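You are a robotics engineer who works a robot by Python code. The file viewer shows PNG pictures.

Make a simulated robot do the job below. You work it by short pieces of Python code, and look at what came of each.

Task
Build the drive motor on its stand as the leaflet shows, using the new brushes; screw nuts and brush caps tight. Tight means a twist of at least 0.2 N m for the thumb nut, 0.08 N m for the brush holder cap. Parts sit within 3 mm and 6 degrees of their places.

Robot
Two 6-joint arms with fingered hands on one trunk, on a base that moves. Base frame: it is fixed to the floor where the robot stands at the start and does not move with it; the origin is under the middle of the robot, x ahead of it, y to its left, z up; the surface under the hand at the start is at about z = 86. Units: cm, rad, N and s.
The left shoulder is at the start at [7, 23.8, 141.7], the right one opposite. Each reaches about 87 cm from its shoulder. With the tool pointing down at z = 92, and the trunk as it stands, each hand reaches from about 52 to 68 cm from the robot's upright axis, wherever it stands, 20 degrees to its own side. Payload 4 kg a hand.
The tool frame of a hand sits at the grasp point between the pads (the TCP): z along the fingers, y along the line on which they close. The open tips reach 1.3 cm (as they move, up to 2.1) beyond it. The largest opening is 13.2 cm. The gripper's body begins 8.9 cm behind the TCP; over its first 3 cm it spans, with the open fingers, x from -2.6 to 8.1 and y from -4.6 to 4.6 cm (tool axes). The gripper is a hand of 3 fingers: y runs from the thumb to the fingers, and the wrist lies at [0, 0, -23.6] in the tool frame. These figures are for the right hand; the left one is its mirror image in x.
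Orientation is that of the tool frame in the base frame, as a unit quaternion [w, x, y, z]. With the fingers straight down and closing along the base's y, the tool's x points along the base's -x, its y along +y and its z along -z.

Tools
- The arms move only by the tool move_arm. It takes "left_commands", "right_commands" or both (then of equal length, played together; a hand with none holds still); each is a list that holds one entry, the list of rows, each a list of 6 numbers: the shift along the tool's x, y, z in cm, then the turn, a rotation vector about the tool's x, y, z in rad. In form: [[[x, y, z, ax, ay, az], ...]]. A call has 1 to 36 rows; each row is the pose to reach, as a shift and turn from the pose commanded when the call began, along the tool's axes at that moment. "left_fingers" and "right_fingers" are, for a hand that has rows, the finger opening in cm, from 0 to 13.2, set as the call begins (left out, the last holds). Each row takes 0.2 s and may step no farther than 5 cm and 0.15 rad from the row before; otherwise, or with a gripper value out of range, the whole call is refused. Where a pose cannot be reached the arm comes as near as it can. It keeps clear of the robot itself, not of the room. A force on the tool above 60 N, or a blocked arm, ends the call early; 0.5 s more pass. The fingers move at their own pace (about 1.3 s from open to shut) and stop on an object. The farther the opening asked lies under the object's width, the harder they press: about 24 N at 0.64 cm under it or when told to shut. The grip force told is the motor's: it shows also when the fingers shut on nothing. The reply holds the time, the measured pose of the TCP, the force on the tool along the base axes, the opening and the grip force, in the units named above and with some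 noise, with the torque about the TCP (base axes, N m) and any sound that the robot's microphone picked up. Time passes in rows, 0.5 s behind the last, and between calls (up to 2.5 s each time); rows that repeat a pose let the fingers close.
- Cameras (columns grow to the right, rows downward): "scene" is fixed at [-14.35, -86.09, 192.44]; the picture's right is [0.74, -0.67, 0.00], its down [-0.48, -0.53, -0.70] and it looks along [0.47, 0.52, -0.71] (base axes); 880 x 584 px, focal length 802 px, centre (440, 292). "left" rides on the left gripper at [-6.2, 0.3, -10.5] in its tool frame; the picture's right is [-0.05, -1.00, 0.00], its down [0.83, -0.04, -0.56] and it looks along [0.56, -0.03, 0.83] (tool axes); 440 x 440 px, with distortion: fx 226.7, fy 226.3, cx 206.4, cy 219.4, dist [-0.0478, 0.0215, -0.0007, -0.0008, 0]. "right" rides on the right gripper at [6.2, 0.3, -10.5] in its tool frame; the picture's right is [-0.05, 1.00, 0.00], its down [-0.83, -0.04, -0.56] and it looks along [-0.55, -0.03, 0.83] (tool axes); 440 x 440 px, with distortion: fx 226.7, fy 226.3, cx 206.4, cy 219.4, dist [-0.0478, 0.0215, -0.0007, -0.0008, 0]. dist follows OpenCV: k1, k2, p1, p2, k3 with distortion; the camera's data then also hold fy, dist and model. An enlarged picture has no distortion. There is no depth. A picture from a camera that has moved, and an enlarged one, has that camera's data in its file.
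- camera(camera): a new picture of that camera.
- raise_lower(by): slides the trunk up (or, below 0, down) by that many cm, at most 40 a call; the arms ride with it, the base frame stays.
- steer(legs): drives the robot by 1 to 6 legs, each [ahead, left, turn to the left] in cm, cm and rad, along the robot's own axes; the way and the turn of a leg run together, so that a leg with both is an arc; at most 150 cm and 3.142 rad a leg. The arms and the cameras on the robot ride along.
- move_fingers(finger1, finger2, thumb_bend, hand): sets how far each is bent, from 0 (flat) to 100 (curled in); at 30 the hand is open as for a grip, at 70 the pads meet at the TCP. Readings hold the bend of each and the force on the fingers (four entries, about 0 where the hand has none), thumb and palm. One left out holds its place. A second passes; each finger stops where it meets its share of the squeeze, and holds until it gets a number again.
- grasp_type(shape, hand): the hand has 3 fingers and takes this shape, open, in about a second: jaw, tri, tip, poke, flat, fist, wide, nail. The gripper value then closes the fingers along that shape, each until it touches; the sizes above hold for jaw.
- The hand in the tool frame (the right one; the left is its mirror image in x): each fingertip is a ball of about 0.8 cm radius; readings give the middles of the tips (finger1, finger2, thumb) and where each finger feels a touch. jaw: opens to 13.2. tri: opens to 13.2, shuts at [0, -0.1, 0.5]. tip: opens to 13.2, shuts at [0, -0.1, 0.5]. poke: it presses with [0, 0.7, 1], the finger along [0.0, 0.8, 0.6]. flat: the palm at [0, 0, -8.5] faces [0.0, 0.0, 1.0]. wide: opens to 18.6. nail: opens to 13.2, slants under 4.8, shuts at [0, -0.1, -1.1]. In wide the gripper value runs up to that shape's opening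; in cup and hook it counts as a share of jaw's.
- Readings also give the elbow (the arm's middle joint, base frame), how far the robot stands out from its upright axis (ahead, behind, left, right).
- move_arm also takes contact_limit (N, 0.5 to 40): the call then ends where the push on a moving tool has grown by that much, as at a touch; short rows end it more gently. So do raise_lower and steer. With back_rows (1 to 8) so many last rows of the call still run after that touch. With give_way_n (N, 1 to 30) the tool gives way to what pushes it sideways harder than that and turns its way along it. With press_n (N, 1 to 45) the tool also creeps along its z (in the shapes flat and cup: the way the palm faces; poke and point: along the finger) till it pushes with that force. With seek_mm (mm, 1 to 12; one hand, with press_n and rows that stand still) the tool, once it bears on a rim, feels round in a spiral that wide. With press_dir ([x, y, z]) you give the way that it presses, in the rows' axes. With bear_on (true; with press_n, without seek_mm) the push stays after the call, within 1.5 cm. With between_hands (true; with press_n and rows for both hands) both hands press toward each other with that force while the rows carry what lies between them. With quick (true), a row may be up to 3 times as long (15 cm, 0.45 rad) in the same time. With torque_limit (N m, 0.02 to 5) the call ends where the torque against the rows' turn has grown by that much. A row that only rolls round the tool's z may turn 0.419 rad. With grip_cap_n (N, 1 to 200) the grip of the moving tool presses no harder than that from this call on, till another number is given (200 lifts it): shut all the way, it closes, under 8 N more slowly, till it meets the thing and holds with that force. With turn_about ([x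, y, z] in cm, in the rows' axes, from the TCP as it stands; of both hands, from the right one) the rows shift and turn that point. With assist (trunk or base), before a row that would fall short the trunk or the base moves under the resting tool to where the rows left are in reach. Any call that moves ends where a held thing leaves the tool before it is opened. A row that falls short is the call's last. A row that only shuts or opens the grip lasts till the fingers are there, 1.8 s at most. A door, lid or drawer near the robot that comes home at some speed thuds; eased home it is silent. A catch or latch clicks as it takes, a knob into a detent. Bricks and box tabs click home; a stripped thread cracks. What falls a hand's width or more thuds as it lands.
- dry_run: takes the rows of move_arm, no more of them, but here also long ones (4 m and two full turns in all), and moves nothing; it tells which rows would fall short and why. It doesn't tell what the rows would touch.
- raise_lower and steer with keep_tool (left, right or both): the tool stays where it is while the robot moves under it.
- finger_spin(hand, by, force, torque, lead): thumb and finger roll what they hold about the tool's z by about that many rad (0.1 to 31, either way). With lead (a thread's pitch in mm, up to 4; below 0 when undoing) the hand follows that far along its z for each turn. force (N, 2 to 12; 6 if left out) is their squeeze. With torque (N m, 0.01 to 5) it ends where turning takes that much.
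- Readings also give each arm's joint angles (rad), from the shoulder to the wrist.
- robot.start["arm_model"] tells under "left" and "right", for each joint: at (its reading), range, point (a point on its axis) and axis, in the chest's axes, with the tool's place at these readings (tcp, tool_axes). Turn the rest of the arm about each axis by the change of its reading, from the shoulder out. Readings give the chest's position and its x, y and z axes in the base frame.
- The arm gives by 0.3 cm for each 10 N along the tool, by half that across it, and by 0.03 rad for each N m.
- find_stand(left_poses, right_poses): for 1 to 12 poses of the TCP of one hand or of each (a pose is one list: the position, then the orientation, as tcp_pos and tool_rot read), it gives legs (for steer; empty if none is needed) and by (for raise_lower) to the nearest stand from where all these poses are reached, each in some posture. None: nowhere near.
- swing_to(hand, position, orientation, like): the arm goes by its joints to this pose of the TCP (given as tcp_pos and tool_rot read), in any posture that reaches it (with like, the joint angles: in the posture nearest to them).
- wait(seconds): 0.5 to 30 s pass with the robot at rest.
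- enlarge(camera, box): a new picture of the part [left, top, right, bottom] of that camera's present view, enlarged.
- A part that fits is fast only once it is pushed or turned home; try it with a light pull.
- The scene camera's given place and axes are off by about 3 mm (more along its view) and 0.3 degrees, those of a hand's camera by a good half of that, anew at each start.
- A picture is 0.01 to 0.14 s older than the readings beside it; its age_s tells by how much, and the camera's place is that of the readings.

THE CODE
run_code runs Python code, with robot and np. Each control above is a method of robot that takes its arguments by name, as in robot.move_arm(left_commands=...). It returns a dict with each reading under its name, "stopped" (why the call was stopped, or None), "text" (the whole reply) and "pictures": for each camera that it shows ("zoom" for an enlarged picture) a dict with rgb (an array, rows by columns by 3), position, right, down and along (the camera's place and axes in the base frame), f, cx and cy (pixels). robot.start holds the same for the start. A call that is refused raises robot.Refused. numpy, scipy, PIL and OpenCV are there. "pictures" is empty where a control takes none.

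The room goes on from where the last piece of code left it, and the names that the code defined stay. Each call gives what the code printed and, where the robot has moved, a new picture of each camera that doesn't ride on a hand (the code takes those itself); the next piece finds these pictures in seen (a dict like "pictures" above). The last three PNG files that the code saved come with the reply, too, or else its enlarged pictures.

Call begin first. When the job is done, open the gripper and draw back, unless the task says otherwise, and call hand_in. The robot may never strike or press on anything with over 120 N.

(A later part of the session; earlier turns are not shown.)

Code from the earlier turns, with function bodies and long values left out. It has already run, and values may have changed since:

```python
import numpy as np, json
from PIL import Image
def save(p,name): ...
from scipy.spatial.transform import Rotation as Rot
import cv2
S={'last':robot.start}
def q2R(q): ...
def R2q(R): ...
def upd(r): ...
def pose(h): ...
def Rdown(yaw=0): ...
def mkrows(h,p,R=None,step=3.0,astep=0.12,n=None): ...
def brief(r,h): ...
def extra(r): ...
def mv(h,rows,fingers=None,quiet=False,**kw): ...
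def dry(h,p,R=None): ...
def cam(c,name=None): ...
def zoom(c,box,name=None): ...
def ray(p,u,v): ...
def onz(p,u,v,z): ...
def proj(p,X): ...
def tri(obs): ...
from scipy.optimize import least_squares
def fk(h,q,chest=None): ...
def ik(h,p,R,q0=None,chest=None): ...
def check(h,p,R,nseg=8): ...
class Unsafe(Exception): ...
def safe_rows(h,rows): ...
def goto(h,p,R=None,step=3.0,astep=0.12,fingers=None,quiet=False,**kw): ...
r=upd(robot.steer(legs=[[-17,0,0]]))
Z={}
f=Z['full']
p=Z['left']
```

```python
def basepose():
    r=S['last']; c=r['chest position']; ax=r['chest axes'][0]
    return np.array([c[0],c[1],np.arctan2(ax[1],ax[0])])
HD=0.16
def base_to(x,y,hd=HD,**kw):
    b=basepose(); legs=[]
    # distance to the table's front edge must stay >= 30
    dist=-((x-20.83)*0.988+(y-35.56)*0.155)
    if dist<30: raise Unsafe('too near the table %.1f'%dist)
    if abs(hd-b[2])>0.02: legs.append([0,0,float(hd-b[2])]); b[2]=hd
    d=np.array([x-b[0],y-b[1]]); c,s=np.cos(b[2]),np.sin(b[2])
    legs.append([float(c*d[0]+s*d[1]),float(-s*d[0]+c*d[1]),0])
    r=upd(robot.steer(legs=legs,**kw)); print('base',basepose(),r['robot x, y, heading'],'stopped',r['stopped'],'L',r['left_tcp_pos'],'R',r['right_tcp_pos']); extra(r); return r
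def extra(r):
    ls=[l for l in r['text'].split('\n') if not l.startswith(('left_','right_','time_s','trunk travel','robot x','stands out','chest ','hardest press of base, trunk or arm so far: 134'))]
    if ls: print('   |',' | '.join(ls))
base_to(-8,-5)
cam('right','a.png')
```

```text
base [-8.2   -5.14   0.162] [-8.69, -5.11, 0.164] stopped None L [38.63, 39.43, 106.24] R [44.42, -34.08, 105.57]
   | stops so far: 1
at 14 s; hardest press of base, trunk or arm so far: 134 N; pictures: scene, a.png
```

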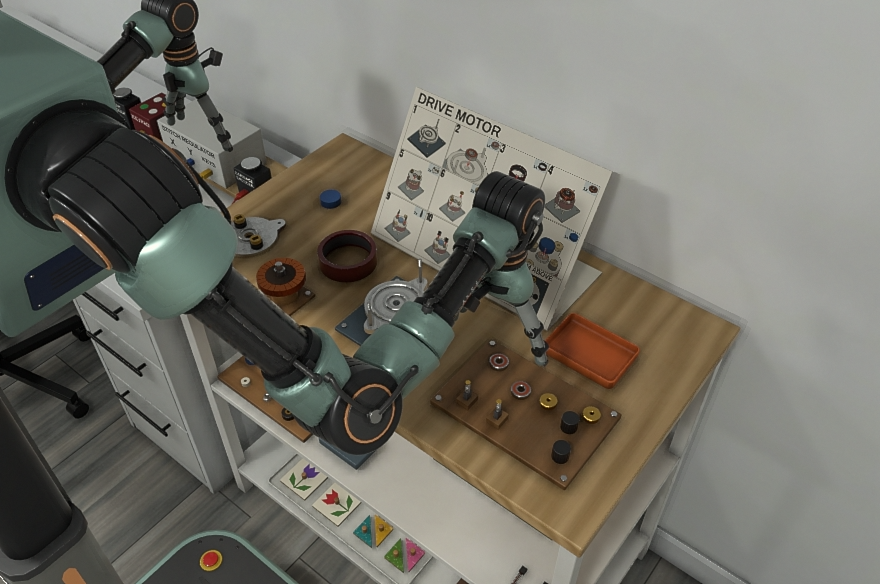

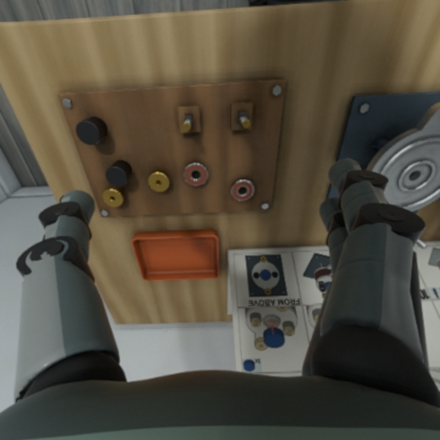

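```python
Z0=[[0,0,0,0,0,0]]
ims=[]
for sh in ('tri','tip','nail'):
    r=upd(robot.grasp_type(shape=sh,hand='right'))
    for w in (6,4.2,3.0,1.0):
        r=mv('right',Z0*3,fingers=w,quiet=True); print(sh,w,r['right_width'],r['right_fingertips'],r['right_bend'])
        if w==3.0: ims.append(cam('right')['rgb'])
Image.fromarray(np.hstack(ims).astype(np.uint8)).save('a.png')
print(r['text'])
```

```text
tri 6 6.01 [[1.21, 3.87, 0.45], [-1.28, 3.79, 0.48], [0.03, -3.91, 0.41]] [52.0, 52.0, 51.0]
tri 4.2 4.26 [[1.16, 2.89, 0.46], [-1.2, 2.93, 0.49], [-0.01, -2.92, 0.43]] [57.0, 57.0, 57.0]
tri 3.0 2.9 [[1.17, 2.31, 0.46], [-1.23, 2.28, 0.6], [0.01, -2.3, 0.35]] [61.0, 61.0, 61.0]
tri 1.0 0.99 [[1.2, 1.3, 0.47], [-1.24, 1.3, 0.5], [-0.02, -1.39, 0.42]] [67.0, 67.0, 67.0]
tip 6 5.89 [[1.24, 3.7, 0.45], [-1.26, 3.68, 0.52], [-0.01, -3.8, 0.38]] [52.0, 52.0, 52.0]
tip 4.2 4.2 [[1.2, 2.83, 0.45], [-1.2, 2.81, 0.49], [-0.02, -2.99, 0.41]] [58.0, 58.0, 57.0]
tip 3.0 3.1 [[1.19, 2.44, 0.52], [-1.26, 2.47, 0.55], [0.0, -2.48, 0.44]] [61.0, 61.0, 61.0]
tip 1.0 1.09 [[1.24, 1.21, 0.47], [-1.2, 1.29, 0.46], [-0.03, -1.42, 0.47]] [67.0, 67.0, 67.0]
nail 6 6.04 [[1.22, 3.72, -0.34], [-1.23, 3.7, -0.27], [0.0, -3.79, -0.32]] [54.0, 54.0, 42.0]
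nail 4.2 4.16 [[1.21, 2.86, -1.11], [-1.1, 2.87, -1.04], [-0.06, -2.99, -1.21]] [61.0, 61.0, 43.0]
nail 3.0 2.89 [[1.08, 2.27, -1.17], [-1.21, 2.35, -1.04], [0.01, -2.44, -1.21]] [66.0, 66.0, 50.0]
nail 1.0 0.91 [[1.18, 1.15, -1.05], [-1.15, 1.19, -1.09], [-0.03, -1.38, -1.27]] [73.0, 73.0, 57.0]
time_s: 36.7
left_tcp_pos: [38.56, 39.31, 106.14]
left_tool_rot: [0.003, -0.082, 0.997, 0.001]
left_force: [0.7, -0.1, -0.1]
left_mean force: [0.11, 0.24, -0.01]
left_wrist_torque: [0.02, -0.05, 0.0]
left_width: 13.2
left_grip_force: 0.1
left_shape: jaw
left_bend: [30.0, 30.0, 30.0]
left_finger forces: [0.0, 0.0, 0.0, 0.0, 0.0, 0.1]
left_fingertips: [[-1.24, 7.41, 0.53], [1.21, 7.47, 0.56], [0.03, -7.57, 0.41]]
left_joint angles: [0.438, 0.332, 0.0, 1.456, 0.318, -1.89, 1.532]
left_elbow: [8.03, 32.16, 122.76]
right_tcp_pos: [44.28, -34.09, 105.65]
right_tool_rot: [-0.001, -0.081, 0.997, 0.0]
right_force: [-0.2, -0.7, -0.1]
right_mean force: [-0.17, -0.1, -0.06]
right_wrist_torque: [0.01, -0.03, 0.01]
right_width: 0.91
right_grip_force: 0.0
right_shape: nail
right_bend: [73.0, 73.0, 57.0]
right_finger forces: [0.0, 0.1, 0.0, 0.0, 0.0, 0.1]
right_fingertips: [[1.18, 1.15, -1.05], [-1.15, 1.19, -1.09], [-0.03, -1.38, -1.27]]
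right_joint angles: [0.239, 0.438, 0.0, 1.693, 0.454, -1.92, -1.517]
right_elbow: [13.83, -39.43, 121.15]
right joints allow a turn about the tool's z of: [4.538, -1.396]
trunk travel left (down, up): [-93.3, 0.7]
robot x, y, heading: [-8.7, -5.11, 0.164]
stands out: [62.4, 25.2, 44.7, 43.9]
chest position: [-8.46, -5.09, 148.67]
chest axes: [[0.987, 0.161, -0.0025], [-0.161, 0.987, 0.0001], [0.0025, 0.0003, 1.0]]
hardest press of base, trunk or arm so far: 134 N
stops so far: 1
at 37 s; hardest press of base, trunk or arm so far: 134 N; pictures: scene, a.png
```

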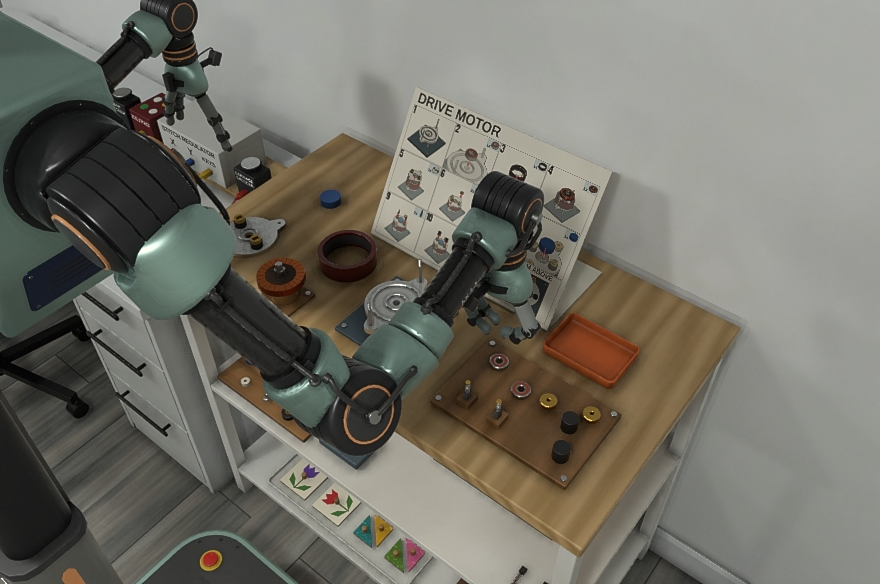

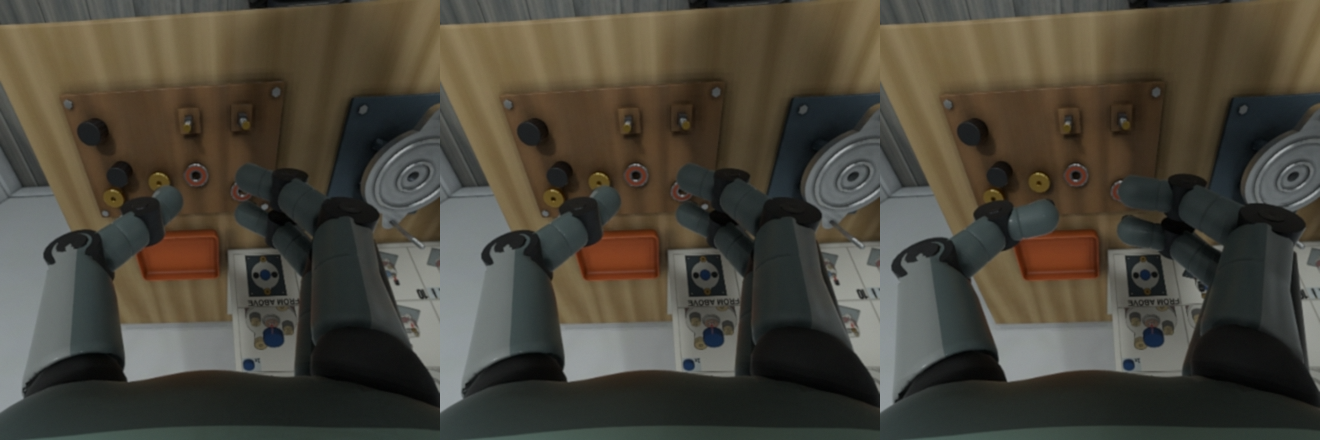

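```python
r=upd(robot.grasp_type(shape='jaw',hand='right')); mv('right',Z0,fingers=13.2,quiet=True)
goto('right',[47,-35,99],Rdown(9))
p=cam('right')
z=zoom('right',[170,110,290,230],'a.png'); print(z['rgb'].shape,{k:v for k,v in z.items() if k!='rgb'})
print(proj(p,[[51,-28.8,88],[49.5,-35.4,88]]))
save(p,'b.png')
```

```text
right t 39.0 pos [46.96, -35.01, 99.02] rot [-0.003, -0.081, 0.997, 0.001] F [0.2, -0.2, -0.4] T [-0.03, 0.02, 0.0] w 13.1 g 0.0 stopped None
   | right joints allow a turn about the tool's z of: [4.538, -1.396] | stops so far: 1
(440, 440, 3) {'position': array([ 40.89, -35.59, 109.4 ]), 'right': array([-0.111,  0.994,  0.002]), 'down': array([0.83 , 0.091, 0.551]), 'along': array([ 0.547,  0.062, -0.835]), 'f': 818.1, 'cx': 133.0, 'cy': 401.1, 'age_s': 0.049}
[[259.401 193.061]
 [198.335 173.111]]
at 39 s; hardest press of base, trunk or arm so far: 134 N; pictures: scene, a.png, b.png
```

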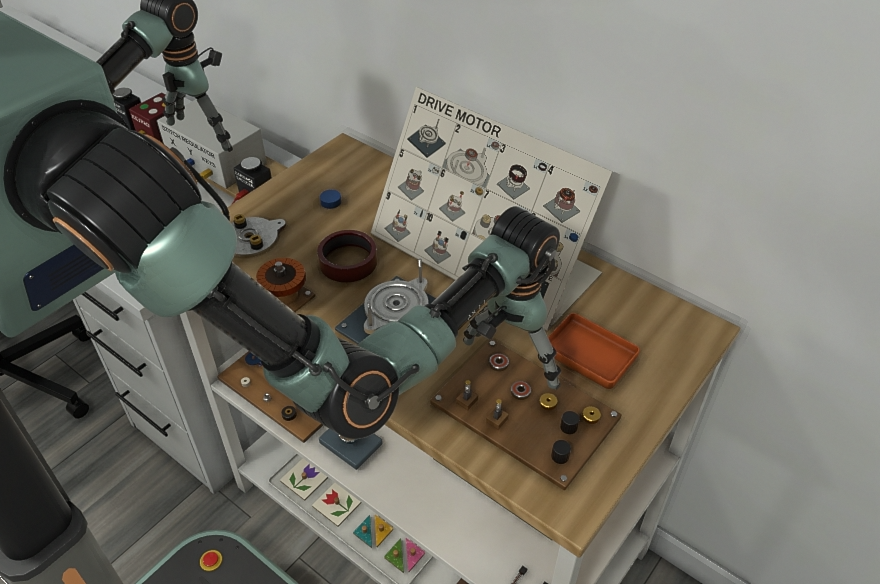

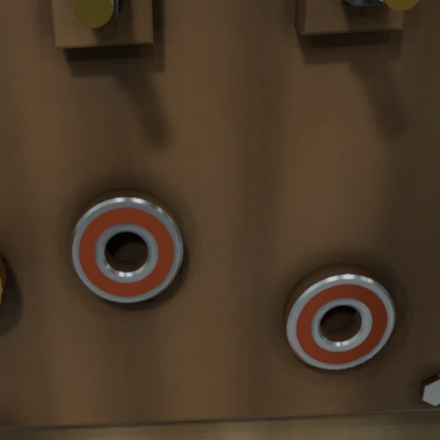

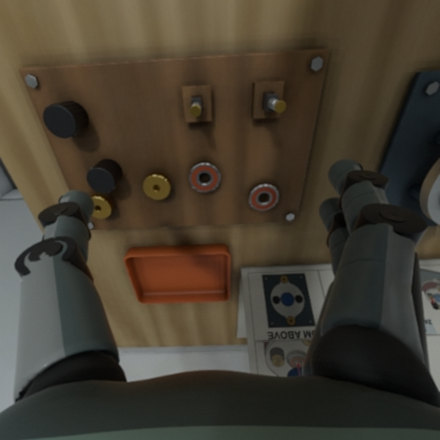

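```python
import pickle
def look(c,X,rad,name=None):
    # enlarged picture round the 3D point X
    p=cam(c); X=np.array(X,float)
    pts=proj(p,[X+rad*np.array(p['right']),X-rad*np.array(p['right']),X+rad*np.array(p['down']),X-rad*np.array(p['down'])]); uv=proj(p,X)
    H,W=p['rgb'].shape[:2]
    if not(5<uv[0]<W-5 and 5<uv[1]<H-5): return None
    hw=max(np.abs(pts-uv).max(),30)
    b=[max(0,uv[0]-hw),max(0,uv[1]-hw),min(W,uv[0]+hw),min(H,uv[1]+hw)]
    z=zoom(c,b,name); z['cam']=c
    if c!='scene': z['pose']=pose(c)
    return z
def ortho(p,C,half,res=0.02):
    # top view on the plane z=C[2]; up = +x, left = +y
    n=int(2*half/res); g=(np.arange(n)-(n-1)/2)*res
    XX=C[0]-g[:,None]+0*g[None,:]; YY=C[1]-g[None,:]+0*g[:,None]
    uv=proj(p,np.c_[XX.ravel(),YY.ravel(),np.full(n*n,C[2])]).astype(np.float32)
    im=cv2.remap(np.asarray(p['rgb']).astype(np.uint8),uv[:,0].reshape(n,n),uv[:,1].reshape(n,n),cv2.INTER_LINEAR)
    return im,XX,YY
F0=dict(b1=[51.0,-28.3,88],b2=[49.4,-34.9,88],n1=[51,-39.5,88],br1=[41.7,-30.4,92],br2=[42.6,-36.3,92])
p=cam('right')
F0['k1']=list(onz(p,317,64,87.2));F0['k2']=list(onz(p,290,216,87.2));F0['k3']=list(onz(p,31,81,87.2)); print(F0)
V=[]
def collect():
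    V.append({k:look('right',X,2.5) for k,X in F0.items()})
collect()
for P,yaw in [([47,-34,98],65),([49,-31,97],9),([48,-34,98],-50),([48,-33,98],-110),([46,-33,98],-171),([45,-35,104],-171),([49,-33,105],-80),([50,-32,105],9)]:
    goto('right',P,Rdown(yaw),astep=0.14); robot.wait(seconds=0.5); collect()
rows=[]
for v in V:
    rows.append(np.vstack([ortho(v[k],F0[k],2.2,0.04)[0] if v[k] else np.zeros((110,110,3),np.uint8) for k in F0]))
Image.fromarray(np.hstack(rows)).save('a.png')
```

```text
{'b1': [51.0, -28.3, 88], 'b2': [49.4, -34.9, 88], 'n1': [51, -39.5, 88], 'br1': [41.7, -30.4, 92], 'br2': [42.6, -36.3, 92], 'k1': [np.float64(39.23401645315019), np.float64(-26.578888247138565), np.float64(87.2)], 'k2': [np.float64(53.9014129354335), np.float64(-24.25058617992255), np.float64(87.2)], 'k3': [np.float64(43.060005805433605), np.float64(-50.28525222553242), np.float64(87.2)]}
right t 41.0 pos [46.99, -34.02, 97.98] rot [0.002, -0.535, 0.845, -0.003] F [0.3, -0.2, -0.9] T [0.0, 0.05, -0.05] w 13.1 g 0.0 stopped None
   | right joints allow a turn about the tool's z of: [5.585, -0.349] | stops so far: 1
right t 43.2 pos [48.92, -31.09, 96.93] rot [-0.001, -0.078, 0.997, 0.0] F [0.3, 0.4, -0.3] T [-0.01, 0.0, -0.04] w 13.1 g 0.1 stopped None
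   | right joints allow a turn about the tool's z of: [4.538, -1.222] | stops so far: 1
right t 45.6 pos [48.21, -33.9, 97.96] rot [0.0, 0.422, 0.906, 0.0] F [0.0, -0.3, -0.5] T [0.0, 0.01, 0.0] w 13.1 g 0.1 stopped None
   | right joints allow a turn about the tool's z of: [3.491, -2.269] | stops so far: 1
right t 48.2 pos [47.92, -32.97, 98.06] rot [-0.002, 0.82, 0.573, 0.001] F [0.0, 0.6, -0.1] T [-0.01, 0.01, -0.02] w 13.1 g 0.0 stopped None
   | right joints allow a turn about the tool's z of: [2.443, -3.316] | stops so far: 1
right t 50.6 pos [46.01, -33.03, 98.07] rot [0.002, 0.997, 0.079, -0.001] F [0.4, 1.1, -0.4] T [-0.01, 0.01, -0.03] w 13.1 g 0.1 stopped None
   | right joints allow a turn about the tool's z of: [1.396, -4.538] | stops so far: 1
right t 52.1 pos [44.95, -34.91, 103.91] rot [0.0, 0.997, 0.08, 0.003] F [0.9, 0.0, -0.3] T [0.0, 0.02, 0.02] w 13.1 g 0.1 stopped None
   | right joints allow a turn about the tool's z of: [1.396, -4.538] | stops so far: 1
right t 55.5 pos [49.04, -33.09, 105.09] rot [-0.002, 0.643, 0.766, -0.003] F [0.1, -0.1, -0.1] T [-0.02, -0.01, 0.01] w 13.1 g 0.2 stopped None
   | right joints allow a turn about the tool's z of: [2.967, -2.967] | stops so far: 1
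right t 58.7 pos [49.85, -32.02, 104.95] rot [0.002, -0.081, 0.997, 0.0] F [0.9, 0.5, 0.7] T [0.04, 0.0, 0.0] w 13.1 g 0.1 stopped None
   | right joints allow a turn about the tool's z of: [4.538, -1.396] | stops so far: 1
at 59 s; hardest press of base, trunk or arm so far: 134 N; pictures: scene, a.png
```

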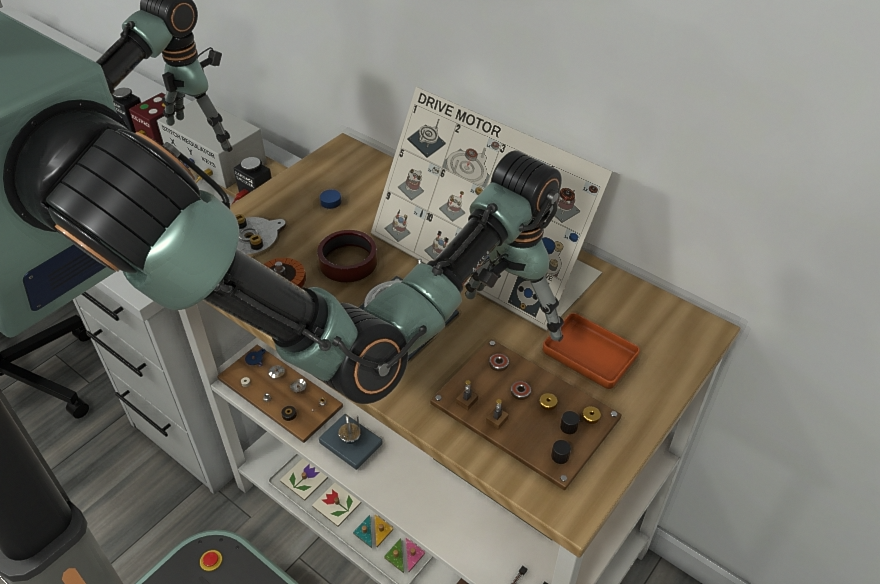

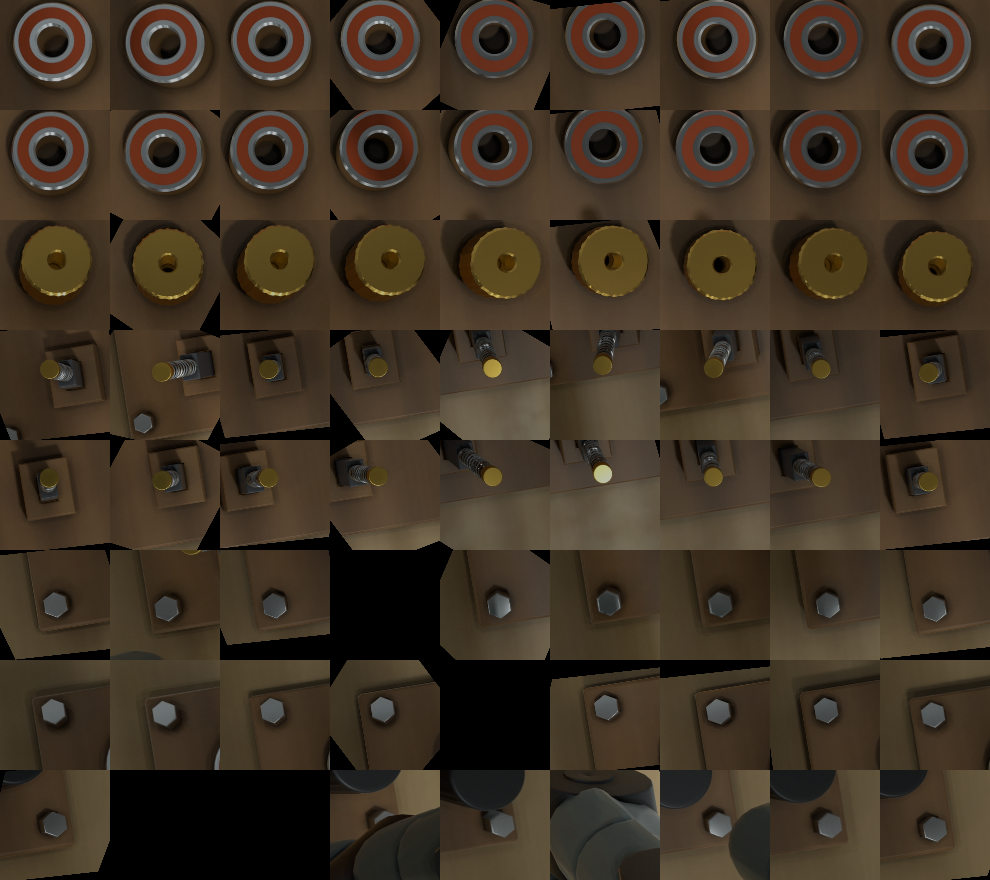

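```python
from scipy.ndimage import map_coordinates, gaussian_filter
def circfit(ch,XX,YY,c0,r0,pol=0,win=0.15,nang=72,arc=None,iters=3):
    res=XX[0,0]-XX[1,0]; c=np.array(c0[:2],float); r=r0; ch=gaussian_filter(ch.astype(float),1.0)
    for it in range(iters):
        A=np.linspace(0,2*np.pi,nang,endpoint=False) if arc is None else np.radians(np.linspace(arc[0],arc[1],nang))
        rr=np.arange(r-win,r+win,res/2); pts=[]
        for a in A:
            x=c[0]+rr*np.cos(a); y=c[1]+rr*np.sin(a)
            v=map_coordinates(ch,[(XX[0,0]-x)/res,(YY[0,0]-y)/res],order=1); g=np.gradient(v); g=np.abs(g) if pol==0 else g*pol
            k=np.argmax(g)
            if 0<k<len(g)-1: pts.append([x[k],y[k]])
        pts=np.array(pts)
        if len(pts)<10: return None
        s=least_squares(lambda t:np.hypot(pts[:,0]-t[0],pts[:,1]-t[1])-t[2],[c[0],c[1],r],loss='cauchy',f_scale=0.015)
        c,r=s.x[:2],s.x[2]; win=max(win*0.6,0.06)
    return c,r,float(np.mean(np.abs(s.fun)<0.03))
def blob(mask,XX,YY,near=None):
    n,lab,st,ce=cv2.connectedComponentsWithStats(mask.astype(np.uint8))
    if n<2: return None
    k=1+np.argmax(st[1:,4]); m=lab==k
    return np.array([XX[m].mean(),YY[m].mean()]),m.sum()*(XX[0,0]-XX[1,0])**2
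def redness(im): im=im.astype(float); return (im[...,0]-im[...,1])/(im.sum(2)+10)
def yellow(im): im=im.astype(float); return (im[...,1]-im[...,2])/(im.sum(2)+10)
def grayn(im): im=im.astype(float); return (im[...,2]-im[...,0])/(im.sum(2)+10)
OBS=[]
for i,v in enumerate(V):
    for k in ('b1','b2','br1','br2','k1','k2','n1'):
        if v[k] is None: continue
        im,XX,YY=ortho(v[k],F0[k],2.6,0.015)
        if k in('b1','b2'):
            ch=redness(im); b=blob(ch>0.2,XX,YY); o=circfit(ch,XX,YY,b[0],1.33,-1,0.2)
        elif k[:2]=='br':
            ch=yellow(im); b=blob(ch>0.17,XX,YY)
            if b is None: continue
            o=circfit(ch,XX,YY,b[0],0.38,-1,0.12)
        elif k=='n1':
            ch=yellow(im); b=blob(ch>0.2,XX,YY); o=circfit(im[...,1],XX,YY,b[0],1.38,-1,0.2)
        else: continue
        print(i,k,o)
        if o and o[2]>0.6 and k!='n1': OBS.append((i,k,v[k],proj(v[k],[o[0][0],o[0][1],F0[k][2]])))
def corr(p,m):
    Rc=np.c_[p['right'],p['down'],p['along']]; U,_,Vt=np.linalg.svd(Rc); Rc=U@Vt
    R2=Rc@Rot.from_rotvec(m[3:]).as_matrix(); q=dict(p)
    q['position']=np.array(p['position'])+Rc@m[:3]; q['right'],q['down'],q['along']=R2.T; return q
keys=['b1','b2','br1','br2']
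def resid(x):
    out=[]
    for i,k,p,uv in OBS:
        q=corr(p,x[:6]); X=x[6+3*keys.index(k):][:3]
        out+=list((proj(q,X)-uv)/q['f']*np.linalg.norm(X-q['position'])/0.04)
    return np.r_[out,x[:3]/0.2,x[3:6]/0.004]
s=least_squares(resid,np.r_[np.zeros(6),np.ravel([F0[k] for k in keys])],loss='soft_l1')
print(s.x[:3],s.x[3:6]*57.3); print(s.x[6:].reshape(-1,3)); print('rms cm',np.std(s.fun[:-6])*0.04); print(np.sqrt(np.diag(np.linalg.inv(s.jac.T@s.jac))))
print((s.fun[:-6]*0.04).reshape(-1,2).T)
```

```text
0 b1 (array([ 51.572, -28.176]), np.float64(1.3262455631546068), 1.0)
0 b2 (array([ 50.011, -34.733]), np.float64(1.3301959387546338), 1.0)
0 br1 (array([ 42.321, -30.205]), np.float64(0.4016277680931506), 0.971830985915493)
0 br2 (array([ 43.28 , -36.059]), np.float64(0.3954785625127162), 1.0)
0 n1 (array([ 51.161, -39.421]), np.float64(1.35658722008656), 0.6557377049180327)
1 b1 (array([ 51.499, -28.248]), np.float64(1.3328437527778882), 1.0)
1 b2 (array([ 49.937, -34.836]), np.float64(1.339215225073773), 1.0)
1 br1 (array([ 42.227, -30.317]), np.float64(0.4134492505324168), 0.8823529411764706)
1 br2 (array([ 43.185, -36.192]), np.float64(0.39251580626434596), 0.9027777777777778)
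1 n1 (array([ 51.446, -39.624]), np.float64(1.4168683503078157), 1.0)
2 b1 (array([ 51.613, -28.122]), np.float64(1.3388996453679503), 1.0)
2 b2 (array([ 50.039, -34.716]), np.float64(1.3408386335670632), 1.0)
2 br1 (array([ 42.322, -30.142]), np.float64(0.39280762262701835), 0.9722222222222222)
2 br2 (array([ 43.276, -36.039]), np.float64(0.3994041207836138), 0.9565217391304348)
2 n1 (array([ 51.577, -39.653]), np.float64(1.4005463393060313), 0.7916666666666666)
3 b1 (array([ 51.665, -28.114]), np.float64(1.340294841694575), 1.0)
3 b2 (array([ 50.102, -34.696]), np.float64(1.3374730518001914), 1.0)
3 br1 (array([ 42.394, -30.127]), np.float64(0.3932247024784854), 0.9027777777777778)
3 br2 (array([ 43.349, -36.007]), np.float64(0.4056353949833544), 0.9692307692307692)
3 n1 (array([ 51.595, -39.696]), np.float64(1.4130638772695459), 0.8571428571428571)
4 b1 (array([ 51.667, -28.281]), np.float64(1.3485287104027273), 1.0)
4 b2 (array([ 50.099, -34.88 ]), np.float64(1.3466891694999288), 1.0)
4 br1 (array([ 42.399, -30.29 ]), np.float64(0.4160781589733528), 0.9861111111111112)
4 br2 (array([ 43.359, -36.182]), np.float64(0.42865475600137987), 0.7777777777777778)
4 n1 (array([ 51.476, -39.92 ]), np.float64(1.406429374667611), 0.9014084507042254)
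5 b1 (array([ 51.782, -28.29 ]), np.float64(1.3470648344994043), 0.9571428571428572)
5 b2 (array([ 50.208, -34.886]), np.float64(1.350663944102934), 1.0)
5 br1 (array([ 42.527, -30.311]), np.float64(0.4226677021064564), 0.8571428571428571)
5 br2 (array([ 43.719, -36.091]), np.float64(0.35781769679895953), 0.711864406779661)
5 n1 (array([ 51.558, -39.806]), np.float64(1.39538811148241), 0.7887323943661971)
6 b1 (array([ 51.629, -28.343]), np.float64(1.337237984480401), 1.0)
6 b2 (array([ 50.057, -34.915]), np.float64(1.3424718729309157), 1.0)
6 br1 (array([ 42.386, -30.358]), np.float64(0.41360277191255457), 0.8970588235294118)
6 br2 (array([ 43.334, -36.233]), np.float64(0.40502705881702356), 0.9444444444444444)
6 n1 (array([ 51.409, -39.787]), np.float64(1.4090803484464371), 0.9672131147540983)
7 b1 (array([ 51.652, -28.249]), np.float64(1.3482443802813917), 1.0)
7 b2 (array([ 50.074, -34.842]), np.float64(1.3455441694430252), 1.0)
7 br1 (array([ 42.351, -30.24 ]), np.float64(0.4014882895251234), 0.9305555555555556)
7 br2 (array([ 43.302, -36.14 ]), np.float64(0.4127540356473731), 0.9841269841269841)
7 n1 (array([ 51.463, -39.817]), np.float64(1.4015076060324823), 0.8028169014084507)
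8 b1 (array([ 51.452, -28.135]), np.float64(1.3379549441146628), 1.0)
8 b2 (array([ 49.877, -34.712]), np.float64(1.3421098356623564), 1.0)
8 br1 (array([ 42.18 , -30.146]), np.float64(0.3947977932879708), 1.0)
8 br2 (array([ 43.125, -36.035]), np.float64(0.3972087275205994), 0.9444444444444444)
8 n1 (array([ 51.335, -39.6  ]), np.float64(1.4064701741219554), 0.8787878787878788)
[-0.107 -0.028  0.049] [-0.074  0.082 -0.093]
[[ 51.571 -28.242  87.994]
 [ 50.024 -34.818  87.987]
 [ 42.308 -30.258  91.872]
 [ 43.284 -36.157  91.884]]
rms cm 0.07312620985377218
[0.049 0.126 0.177 0.003 0.003 0.003 0.034 0.032 0.233 0.026 0.021 0.234 0.035 0.031 0.234 0.031 0.027 0.231]
[[ 0.023 -0.005  0.037  0.     0.011  0.017  0.008  0.017 -0.025 -0.027 -0.017 -0.006 -0.06  -0.053 -0.04  -0.029  0.003  0.001  0.011  0.007  0.051  0.002
   0.031  0.053 -0.023 -0.003 -0.01  -0.001  0.03   0.04   0.073  0.076 -0.042 -0.035 -0.047 -0.021]
 [-0.006 -0.013 -0.055 -0.052  0.024  0.033  0.041  0.058 -0.057 -0.052 -0.067 -0.057  0.045  0.034  0.034  0.026 -0.035 -0.042 -0.063 -0.061  0.244  0.196
   0.118  0.346 -0.011 -0.018 -0.007 -0.014 -0.064 -0.063 -0.058 -0.06   0.093  0.111  0.142  0.163]]
at 59 s; hardest press of base, trunk or arm so far: 134 N; pictures: none, as the robot has not moved
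```

```python
MC={'right':s.x[:6].copy(),'left':np.zeros(6),'scene':np.zeros(6)}
box=None
L=[]
for i in range(10):
    r=upd(robot.wait(seconds=0.5))
    z=zoom('right',[150,110,290,250])
    im=z['rgb']; m=redness(im)>0.2; n,lab,st,ce=cv2.connectedComponentsWithStats(m.astype(np.uint8)); ks=np.argsort(-st[1:,4])[:1]+1
    L.append(np.r_[r['right_tcp_pos'],z['position'],z['along'],ce[ks[0]],r['chest position']]); print(L[-1],r['right_joint angles'])
print(np.std(L,0))
```

```text
[ 49.85  -32.03  104.95   43.57  -32.62  115.38    0.556   0.059  -0.829  96.79  362.101  -8.38   -5.17  148.69 ] [0.421, 0.316, 0.0, 1.445, 0.3, -1.866, -1.609]
[ 49.85  -32.03  104.96   43.58  -32.62  115.38    0.556   0.059  -0.829  96.711 362.06   -8.38   -5.17  148.69 ] [0.421, 0.316, 0.0, 1.445, 0.3, -1.866, -1.609]
[ 49.85  -32.03  104.96   43.58  -32.62  115.38    0.556   0.059  -0.829  96.687 361.971  -8.38   -5.17  148.69 ] [0.421, 0.316, 0.0, 1.445, 0.3, -1.866, -1.609]
[ 49.85  -32.03  104.95   43.58  -32.62  115.38    0.556   0.059  -0.829  96.682 362.047  -8.38   -5.17  148.69 ] [0.421, 0.316, 0.0, 1.445, 0.3, -1.866, -1.609]
[ 49.85  -32.03  104.96   43.58  -32.62  115.38    0.556   0.059  -0.829  96.717 362.059  -8.38   -5.17  148.69 ] [0.421, 0.316, 0.0, 1.445, 0.3, -1.866, -1.609]
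[ 49.85  -32.03  104.96   43.58  -32.62  115.38    0.556   0.059  -0.829  96.577 362.005  -8.38   -5.17  148.69 ] [0.421, 0.316, 0.0, 1.445, 0.3, -1.866, -1.609]
[ 49.85  -32.03  104.96   43.58  -32.62  115.38    0.556   0.059  -0.829  96.61  362.085  -8.38   -5.17  148.69 ] [0.421, 0.316, 0.0, 1.445, 0.3, -1.866, -1.609]
[ 49.85  -32.03  104.96   43.58  -32.62  115.38    0.556   0.059  -0.829  96.664 362.083  -8.38   -5.17  148.69 ] [0.421, 0.316, 0.0, 1.445, 0.3, -1.866, -1.609]
[ 49.85  -32.03  104.96   43.58  -32.62  115.38    0.556   0.059  -0.829  96.72  362.023  -8.38   -5.17  148.69 ] [0.421, 0.316, 0.0, 1.445, 0.3, -1.866, -1.609]
[ 49.85  -32.03  104.96   43.58  -32.62  115.38    0.556   0.059  -0.829  96.69  362.032  -8.38   -5.17  148.69 ] [0.421, 0.316, 0.0, 1.445, 0.3, -1.866, -1.609]
[0.    0.    0.004 0.003 0.    0.    0.    0.    0.    0.056 0.038 0.    0.    0.   ]
at 64 s; hardest press of base, trunk or arm so far: 134 N; pictures: scene, 243_zoom.png, 245_zoom.png, 247_zoom.png
```

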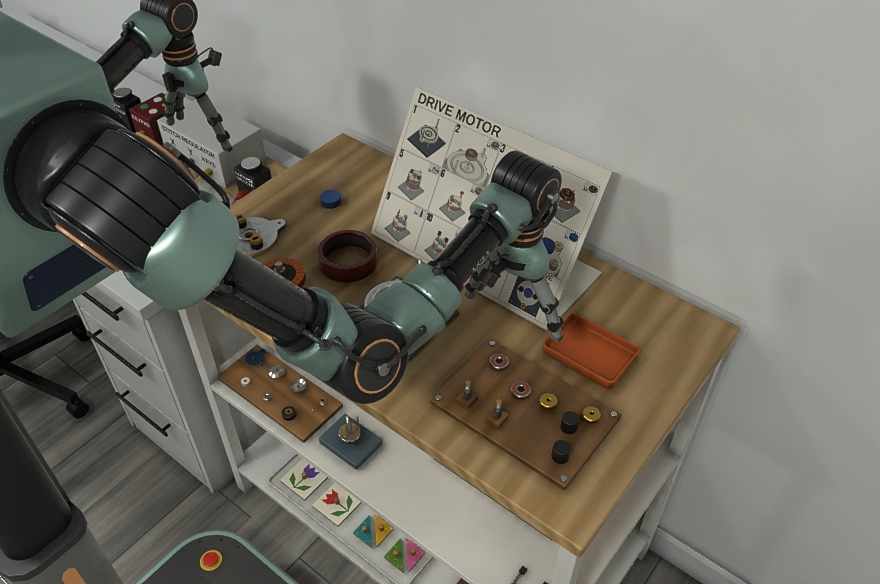

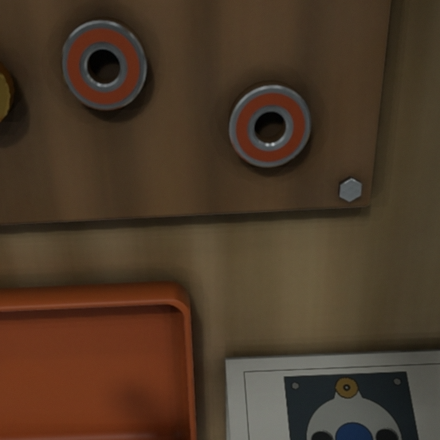

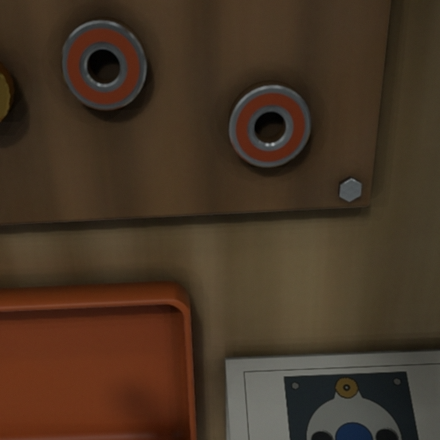

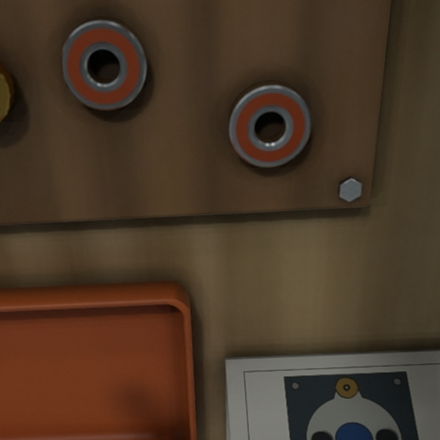

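```python
PB=dict(zip(keys,s.x[6:].reshape(-1,3)))
def lookc(c,X,rad,name=None):
    z=look(c,X,rad,name)
    return None if z is None else corr(z,MC[c])
goto('right',[47,-24,105],Rdown(9)) if False else None
base_to(-10.5,7)
C0=np.array([45.7,-8.6,91])
VS=[]
for P,yaw in [([45,-10,102],9),([45,-10,102],65),([45,-10,102],-50),([45,-10,102],-110),([43,-10,102],-171),([46,-9,102],-81)]:
    goto('right',P,Rdown(yaw),astep=0.14,quiet=True); robot.wait(seconds=0.5)
    VS.append(dict(all=lookc('right',C0,9),c=lookc('right',C0,2.8)))
ims=[ortho(v['all'],C0,9,0.04)[0] for v in VS]
Image.fromarray(np.vstack([np.hstack(ims[:3]),np.hstack(ims[3:])])).save('a.png')
```

```text
base [-10.62    7.55    0.164] [-10.93, 7.01, 0.162] stopped None L [36.08, 51.94, 105.99] R [47.77, -19.47, 105.02]
   | stops so far: 1
at 83 s; hardest press of base, trunk or arm so far: 134 N; pictures: scene, a.png
```

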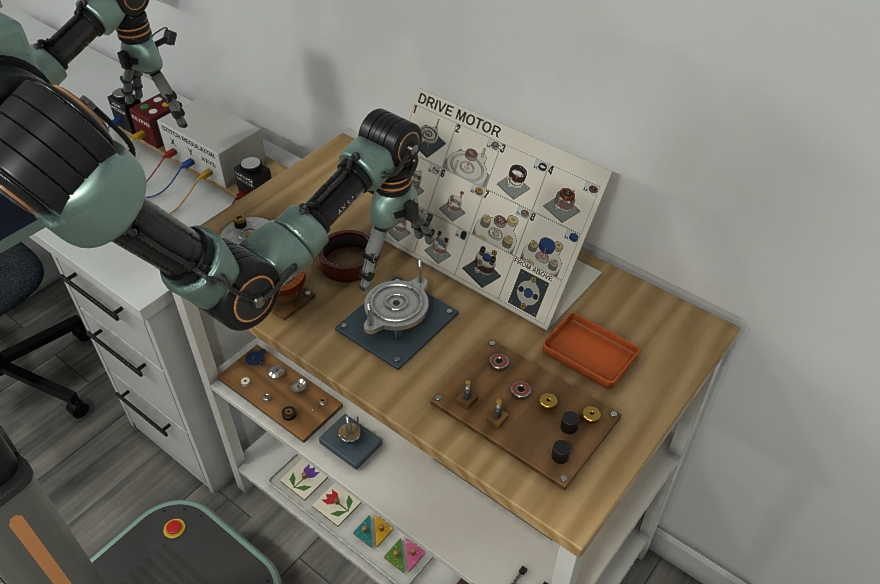

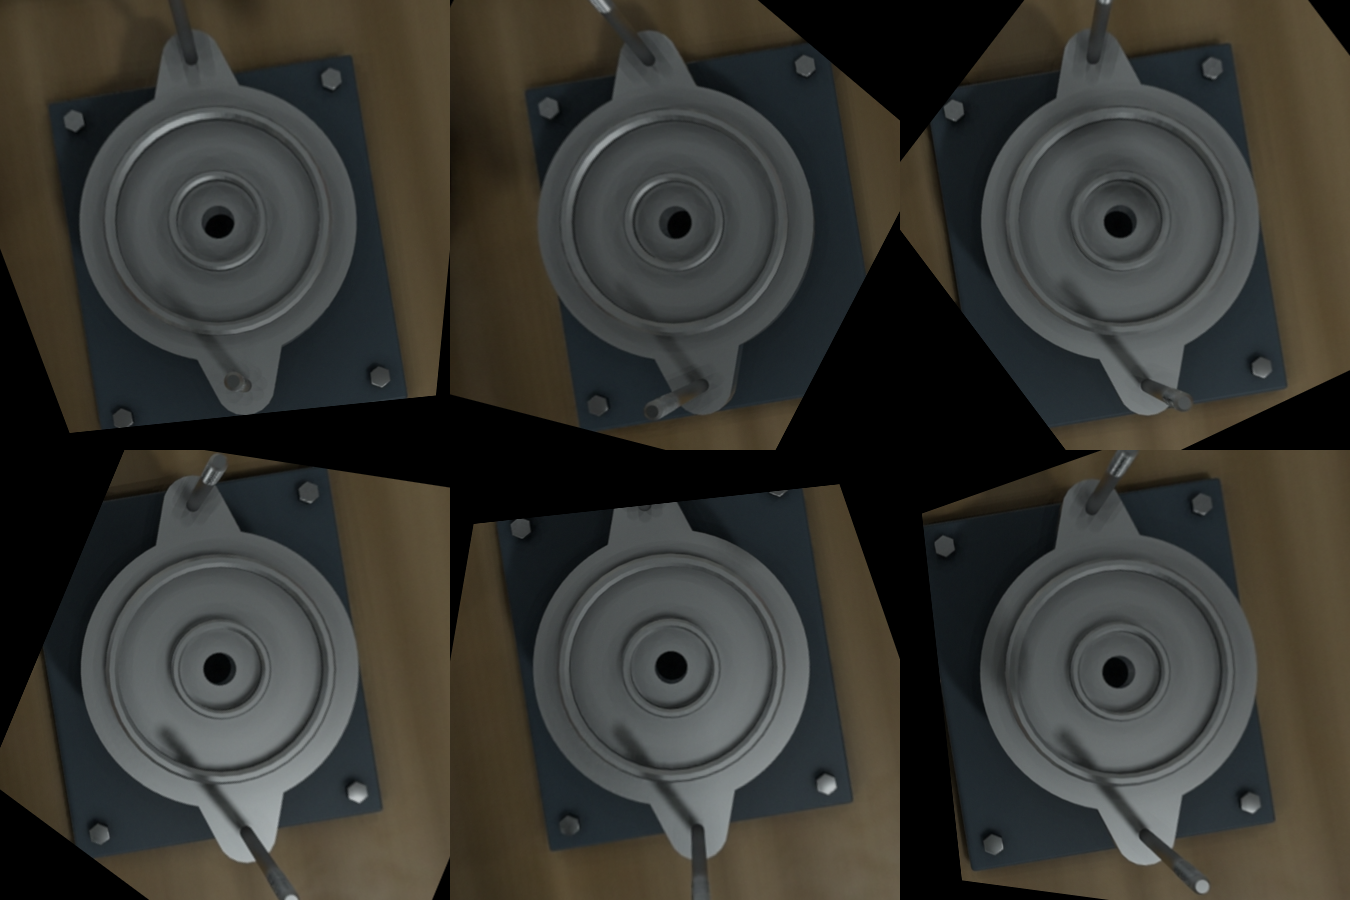

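```python
def gray(im): return im.astype(float).mean(2)
def lg(im): return np.log(im.astype(float).mean(2)+10)
def tri_circ(pics,C,r0,chf,pol,win=0.15,half=None,res=0.02,verbose=True,minq=0.5,**kw):
    obs=[];rs=[]
    for p in pics:
        if p is None: continue
        im,XX,YY=ortho(p,C,half or r0+0.8,res); o=circfit(chf(im),XX,YY,C,r0,pol,win,**kw)
        if verbose: print('  ',o)
        if o and o[2]>minq:
            uv=proj(p,[o[0][0],o[0][1],C[2]]); obs.append((p,uv[0],uv[1])); rs.append((p,o[1]))
    X,e=tri(obs)
    r=np.mean([r*(p['position'][2]-X[2])/(p['position'][2]-C[2]) for p,r in rs])
    print('circle',X,'r %.3f'%r,e); return X,r
X,r=tri_circ([v['all'] for v in VS],[45.85,-8.4,91],5.52,lg,-1,0.3)
X2,r=tri_circ([v['c'] for v in VS],[45.85,-8.4,91],0.66,lg,1,0.2,res=0.01)
ims=[ortho(v['c'],X,2.6,0.012)[0] for v in VS]
Image.fromarray(np.clip(1.5*np.vstack([np.hstack(ims[:3]),np.hstack(ims[3:])]),0,255).astype(np.uint8)).save('a.png')
```

```text
(array([45.815, -8.321]), np.float64(5.55419706486177), 0.8571428571428571)
   (array([45.802, -8.615]), np.float64(5.529039538990973), 0.782608695652174)
   (array([45.836, -8.409]), np.float64(5.5703497507953), 0.9242424242424242)
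   (array([45.935, -8.391]), np.float64(5.566261808130478), 0.8955223880597015)
   (array([45.997, -8.453]), np.float64(5.540663934346822), 0.9)
   (array([45.815, -8.35 ]), np.float64(5.551352122264373), 0.9014084507042254)
circle [45.895 -8.43  90.658] r 5.640 [0.149, 0.08, 0.032, 0.032, 0.054, 0.07]
   (array([45.825, -8.315]), np.float64(0.6588201790847084), 0.9577464788732394)
   (array([45.789, -8.593]), np.float64(0.658137626802216), 0.971830985915493)
   (array([45.849, -8.413]), np.float64(0.6624560500852745), 0.971830985915493)
   (array([45.943, -8.408]), np.float64(0.6607608401821223), 0.9722222222222222)
   (array([45.986, -8.466]), np.float64(0.6572158141482265), 0.9428571428571428)
   (array([45.829, -8.361]), np.float64(0.6600789164316309), 0.9857142857142858)
circle [45.895 -8.431 90.702] r 0.669 [0.151, 0.083, 0.03, 0.044, 0.055, 0.057]
at 83 s; hardest press of base, trunk or arm so far: 134 N; pictures: a.png
```

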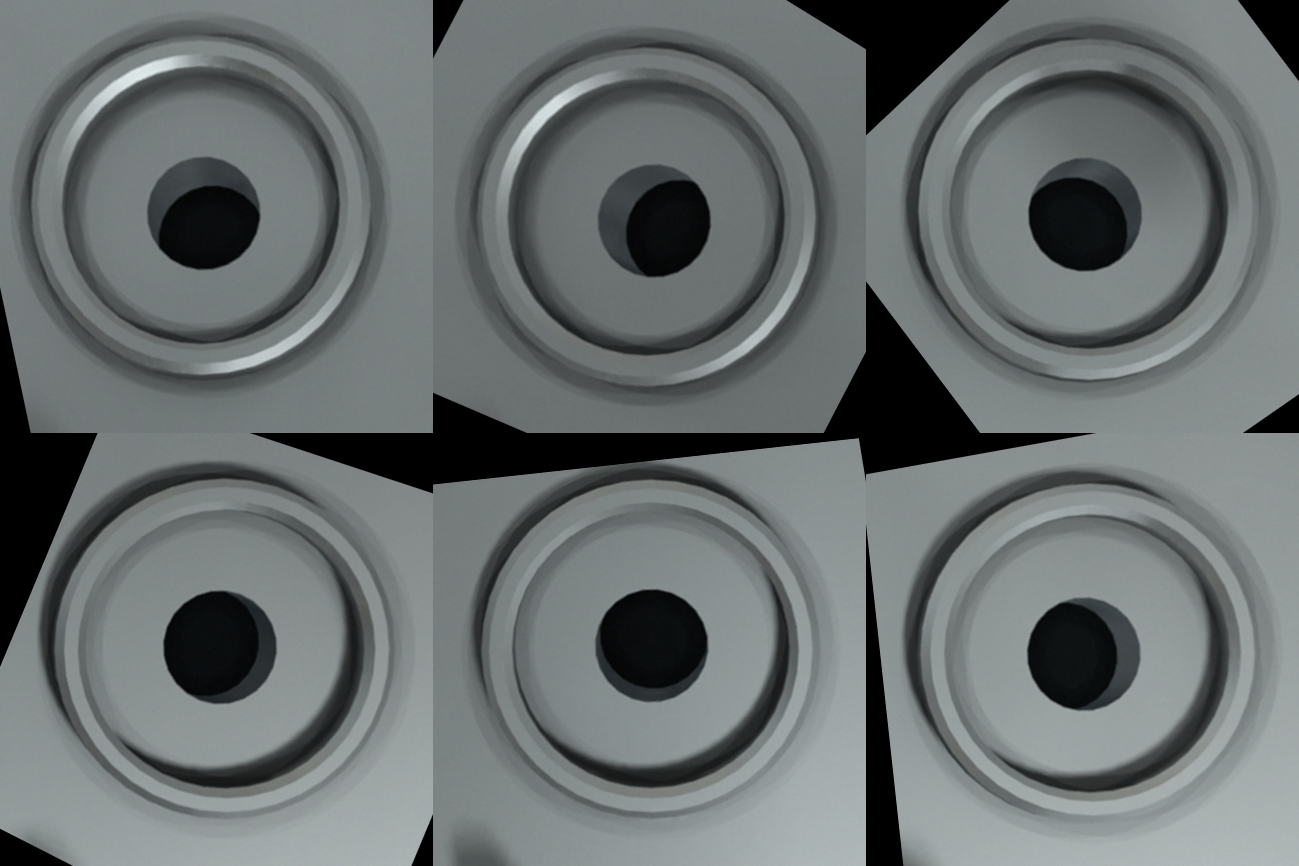

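```python
CM=np.array([45.89,-8.43,90.72])
goto('right',[46,-14,103],Rdown(9),astep=0.14)
base_to(-5,-8)
upd(robot.grasp_type(shape='tip',hand='right'))
goto('right',[51.57,-28.36,93],Rdown(9),fingers=5.0)
def find_bearing(h,X,name=None):
    z=lookc(h,X,2.8,name); im,XX,YY=ortho(z,X,2.4,0.015); ch=redness(im); b=blob(ch>0.2,XX,YY)
    o=circfit(ch,XX,YY,b[0],1.335,-1,0.2); print('bearing',o); return np.r_[o[0],X[2]],o[1]
def intool(h,X):
    p,R=pose(h); return R.T@(np.array(X)-p)
X,r_=find_bearing('right',PB['b1'],'a.png'); print(intool('right',X))
```

```text
right t 85.5 pos [45.81, -14.06, 103.11] rot [0.002, -0.08, 0.997, -0.003] F [-0.5, 0.3, 0.3] T [-0.02, 0.03, 0.0] w 13.1 g 0.1 stopped None
   | right joints allow a turn about the tool's z of: [4.538, -1.396] | stops so far: 1
base [-4.96  -8.25   0.163] [-5.15, -8.28, 0.162] stopped None L [41.67, 36.25, 106.34] R [51.15, -29.46, 103.16]
   | stops so far: 1
right t 89.7 pos [51.79, -28.36, 93.24] rot [0.0, -0.078, 0.997, 0.0] F [0.2, -0.8, -0.1] T [0.01, -0.02, 0.01] w 7.72 g 0.1 stopped None
   | right joints allow a turn about the tool's z of: [4.538, -1.396] | stops so far: 1
bearing (array([ 51.656, -28.279]), np.float64(1.3482000101967664), 1.0)
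[0.12  0.101 5.246]
at 90 s; hardest press of base, trunk or arm so far: 134 N; pictures: scene, a.png
```

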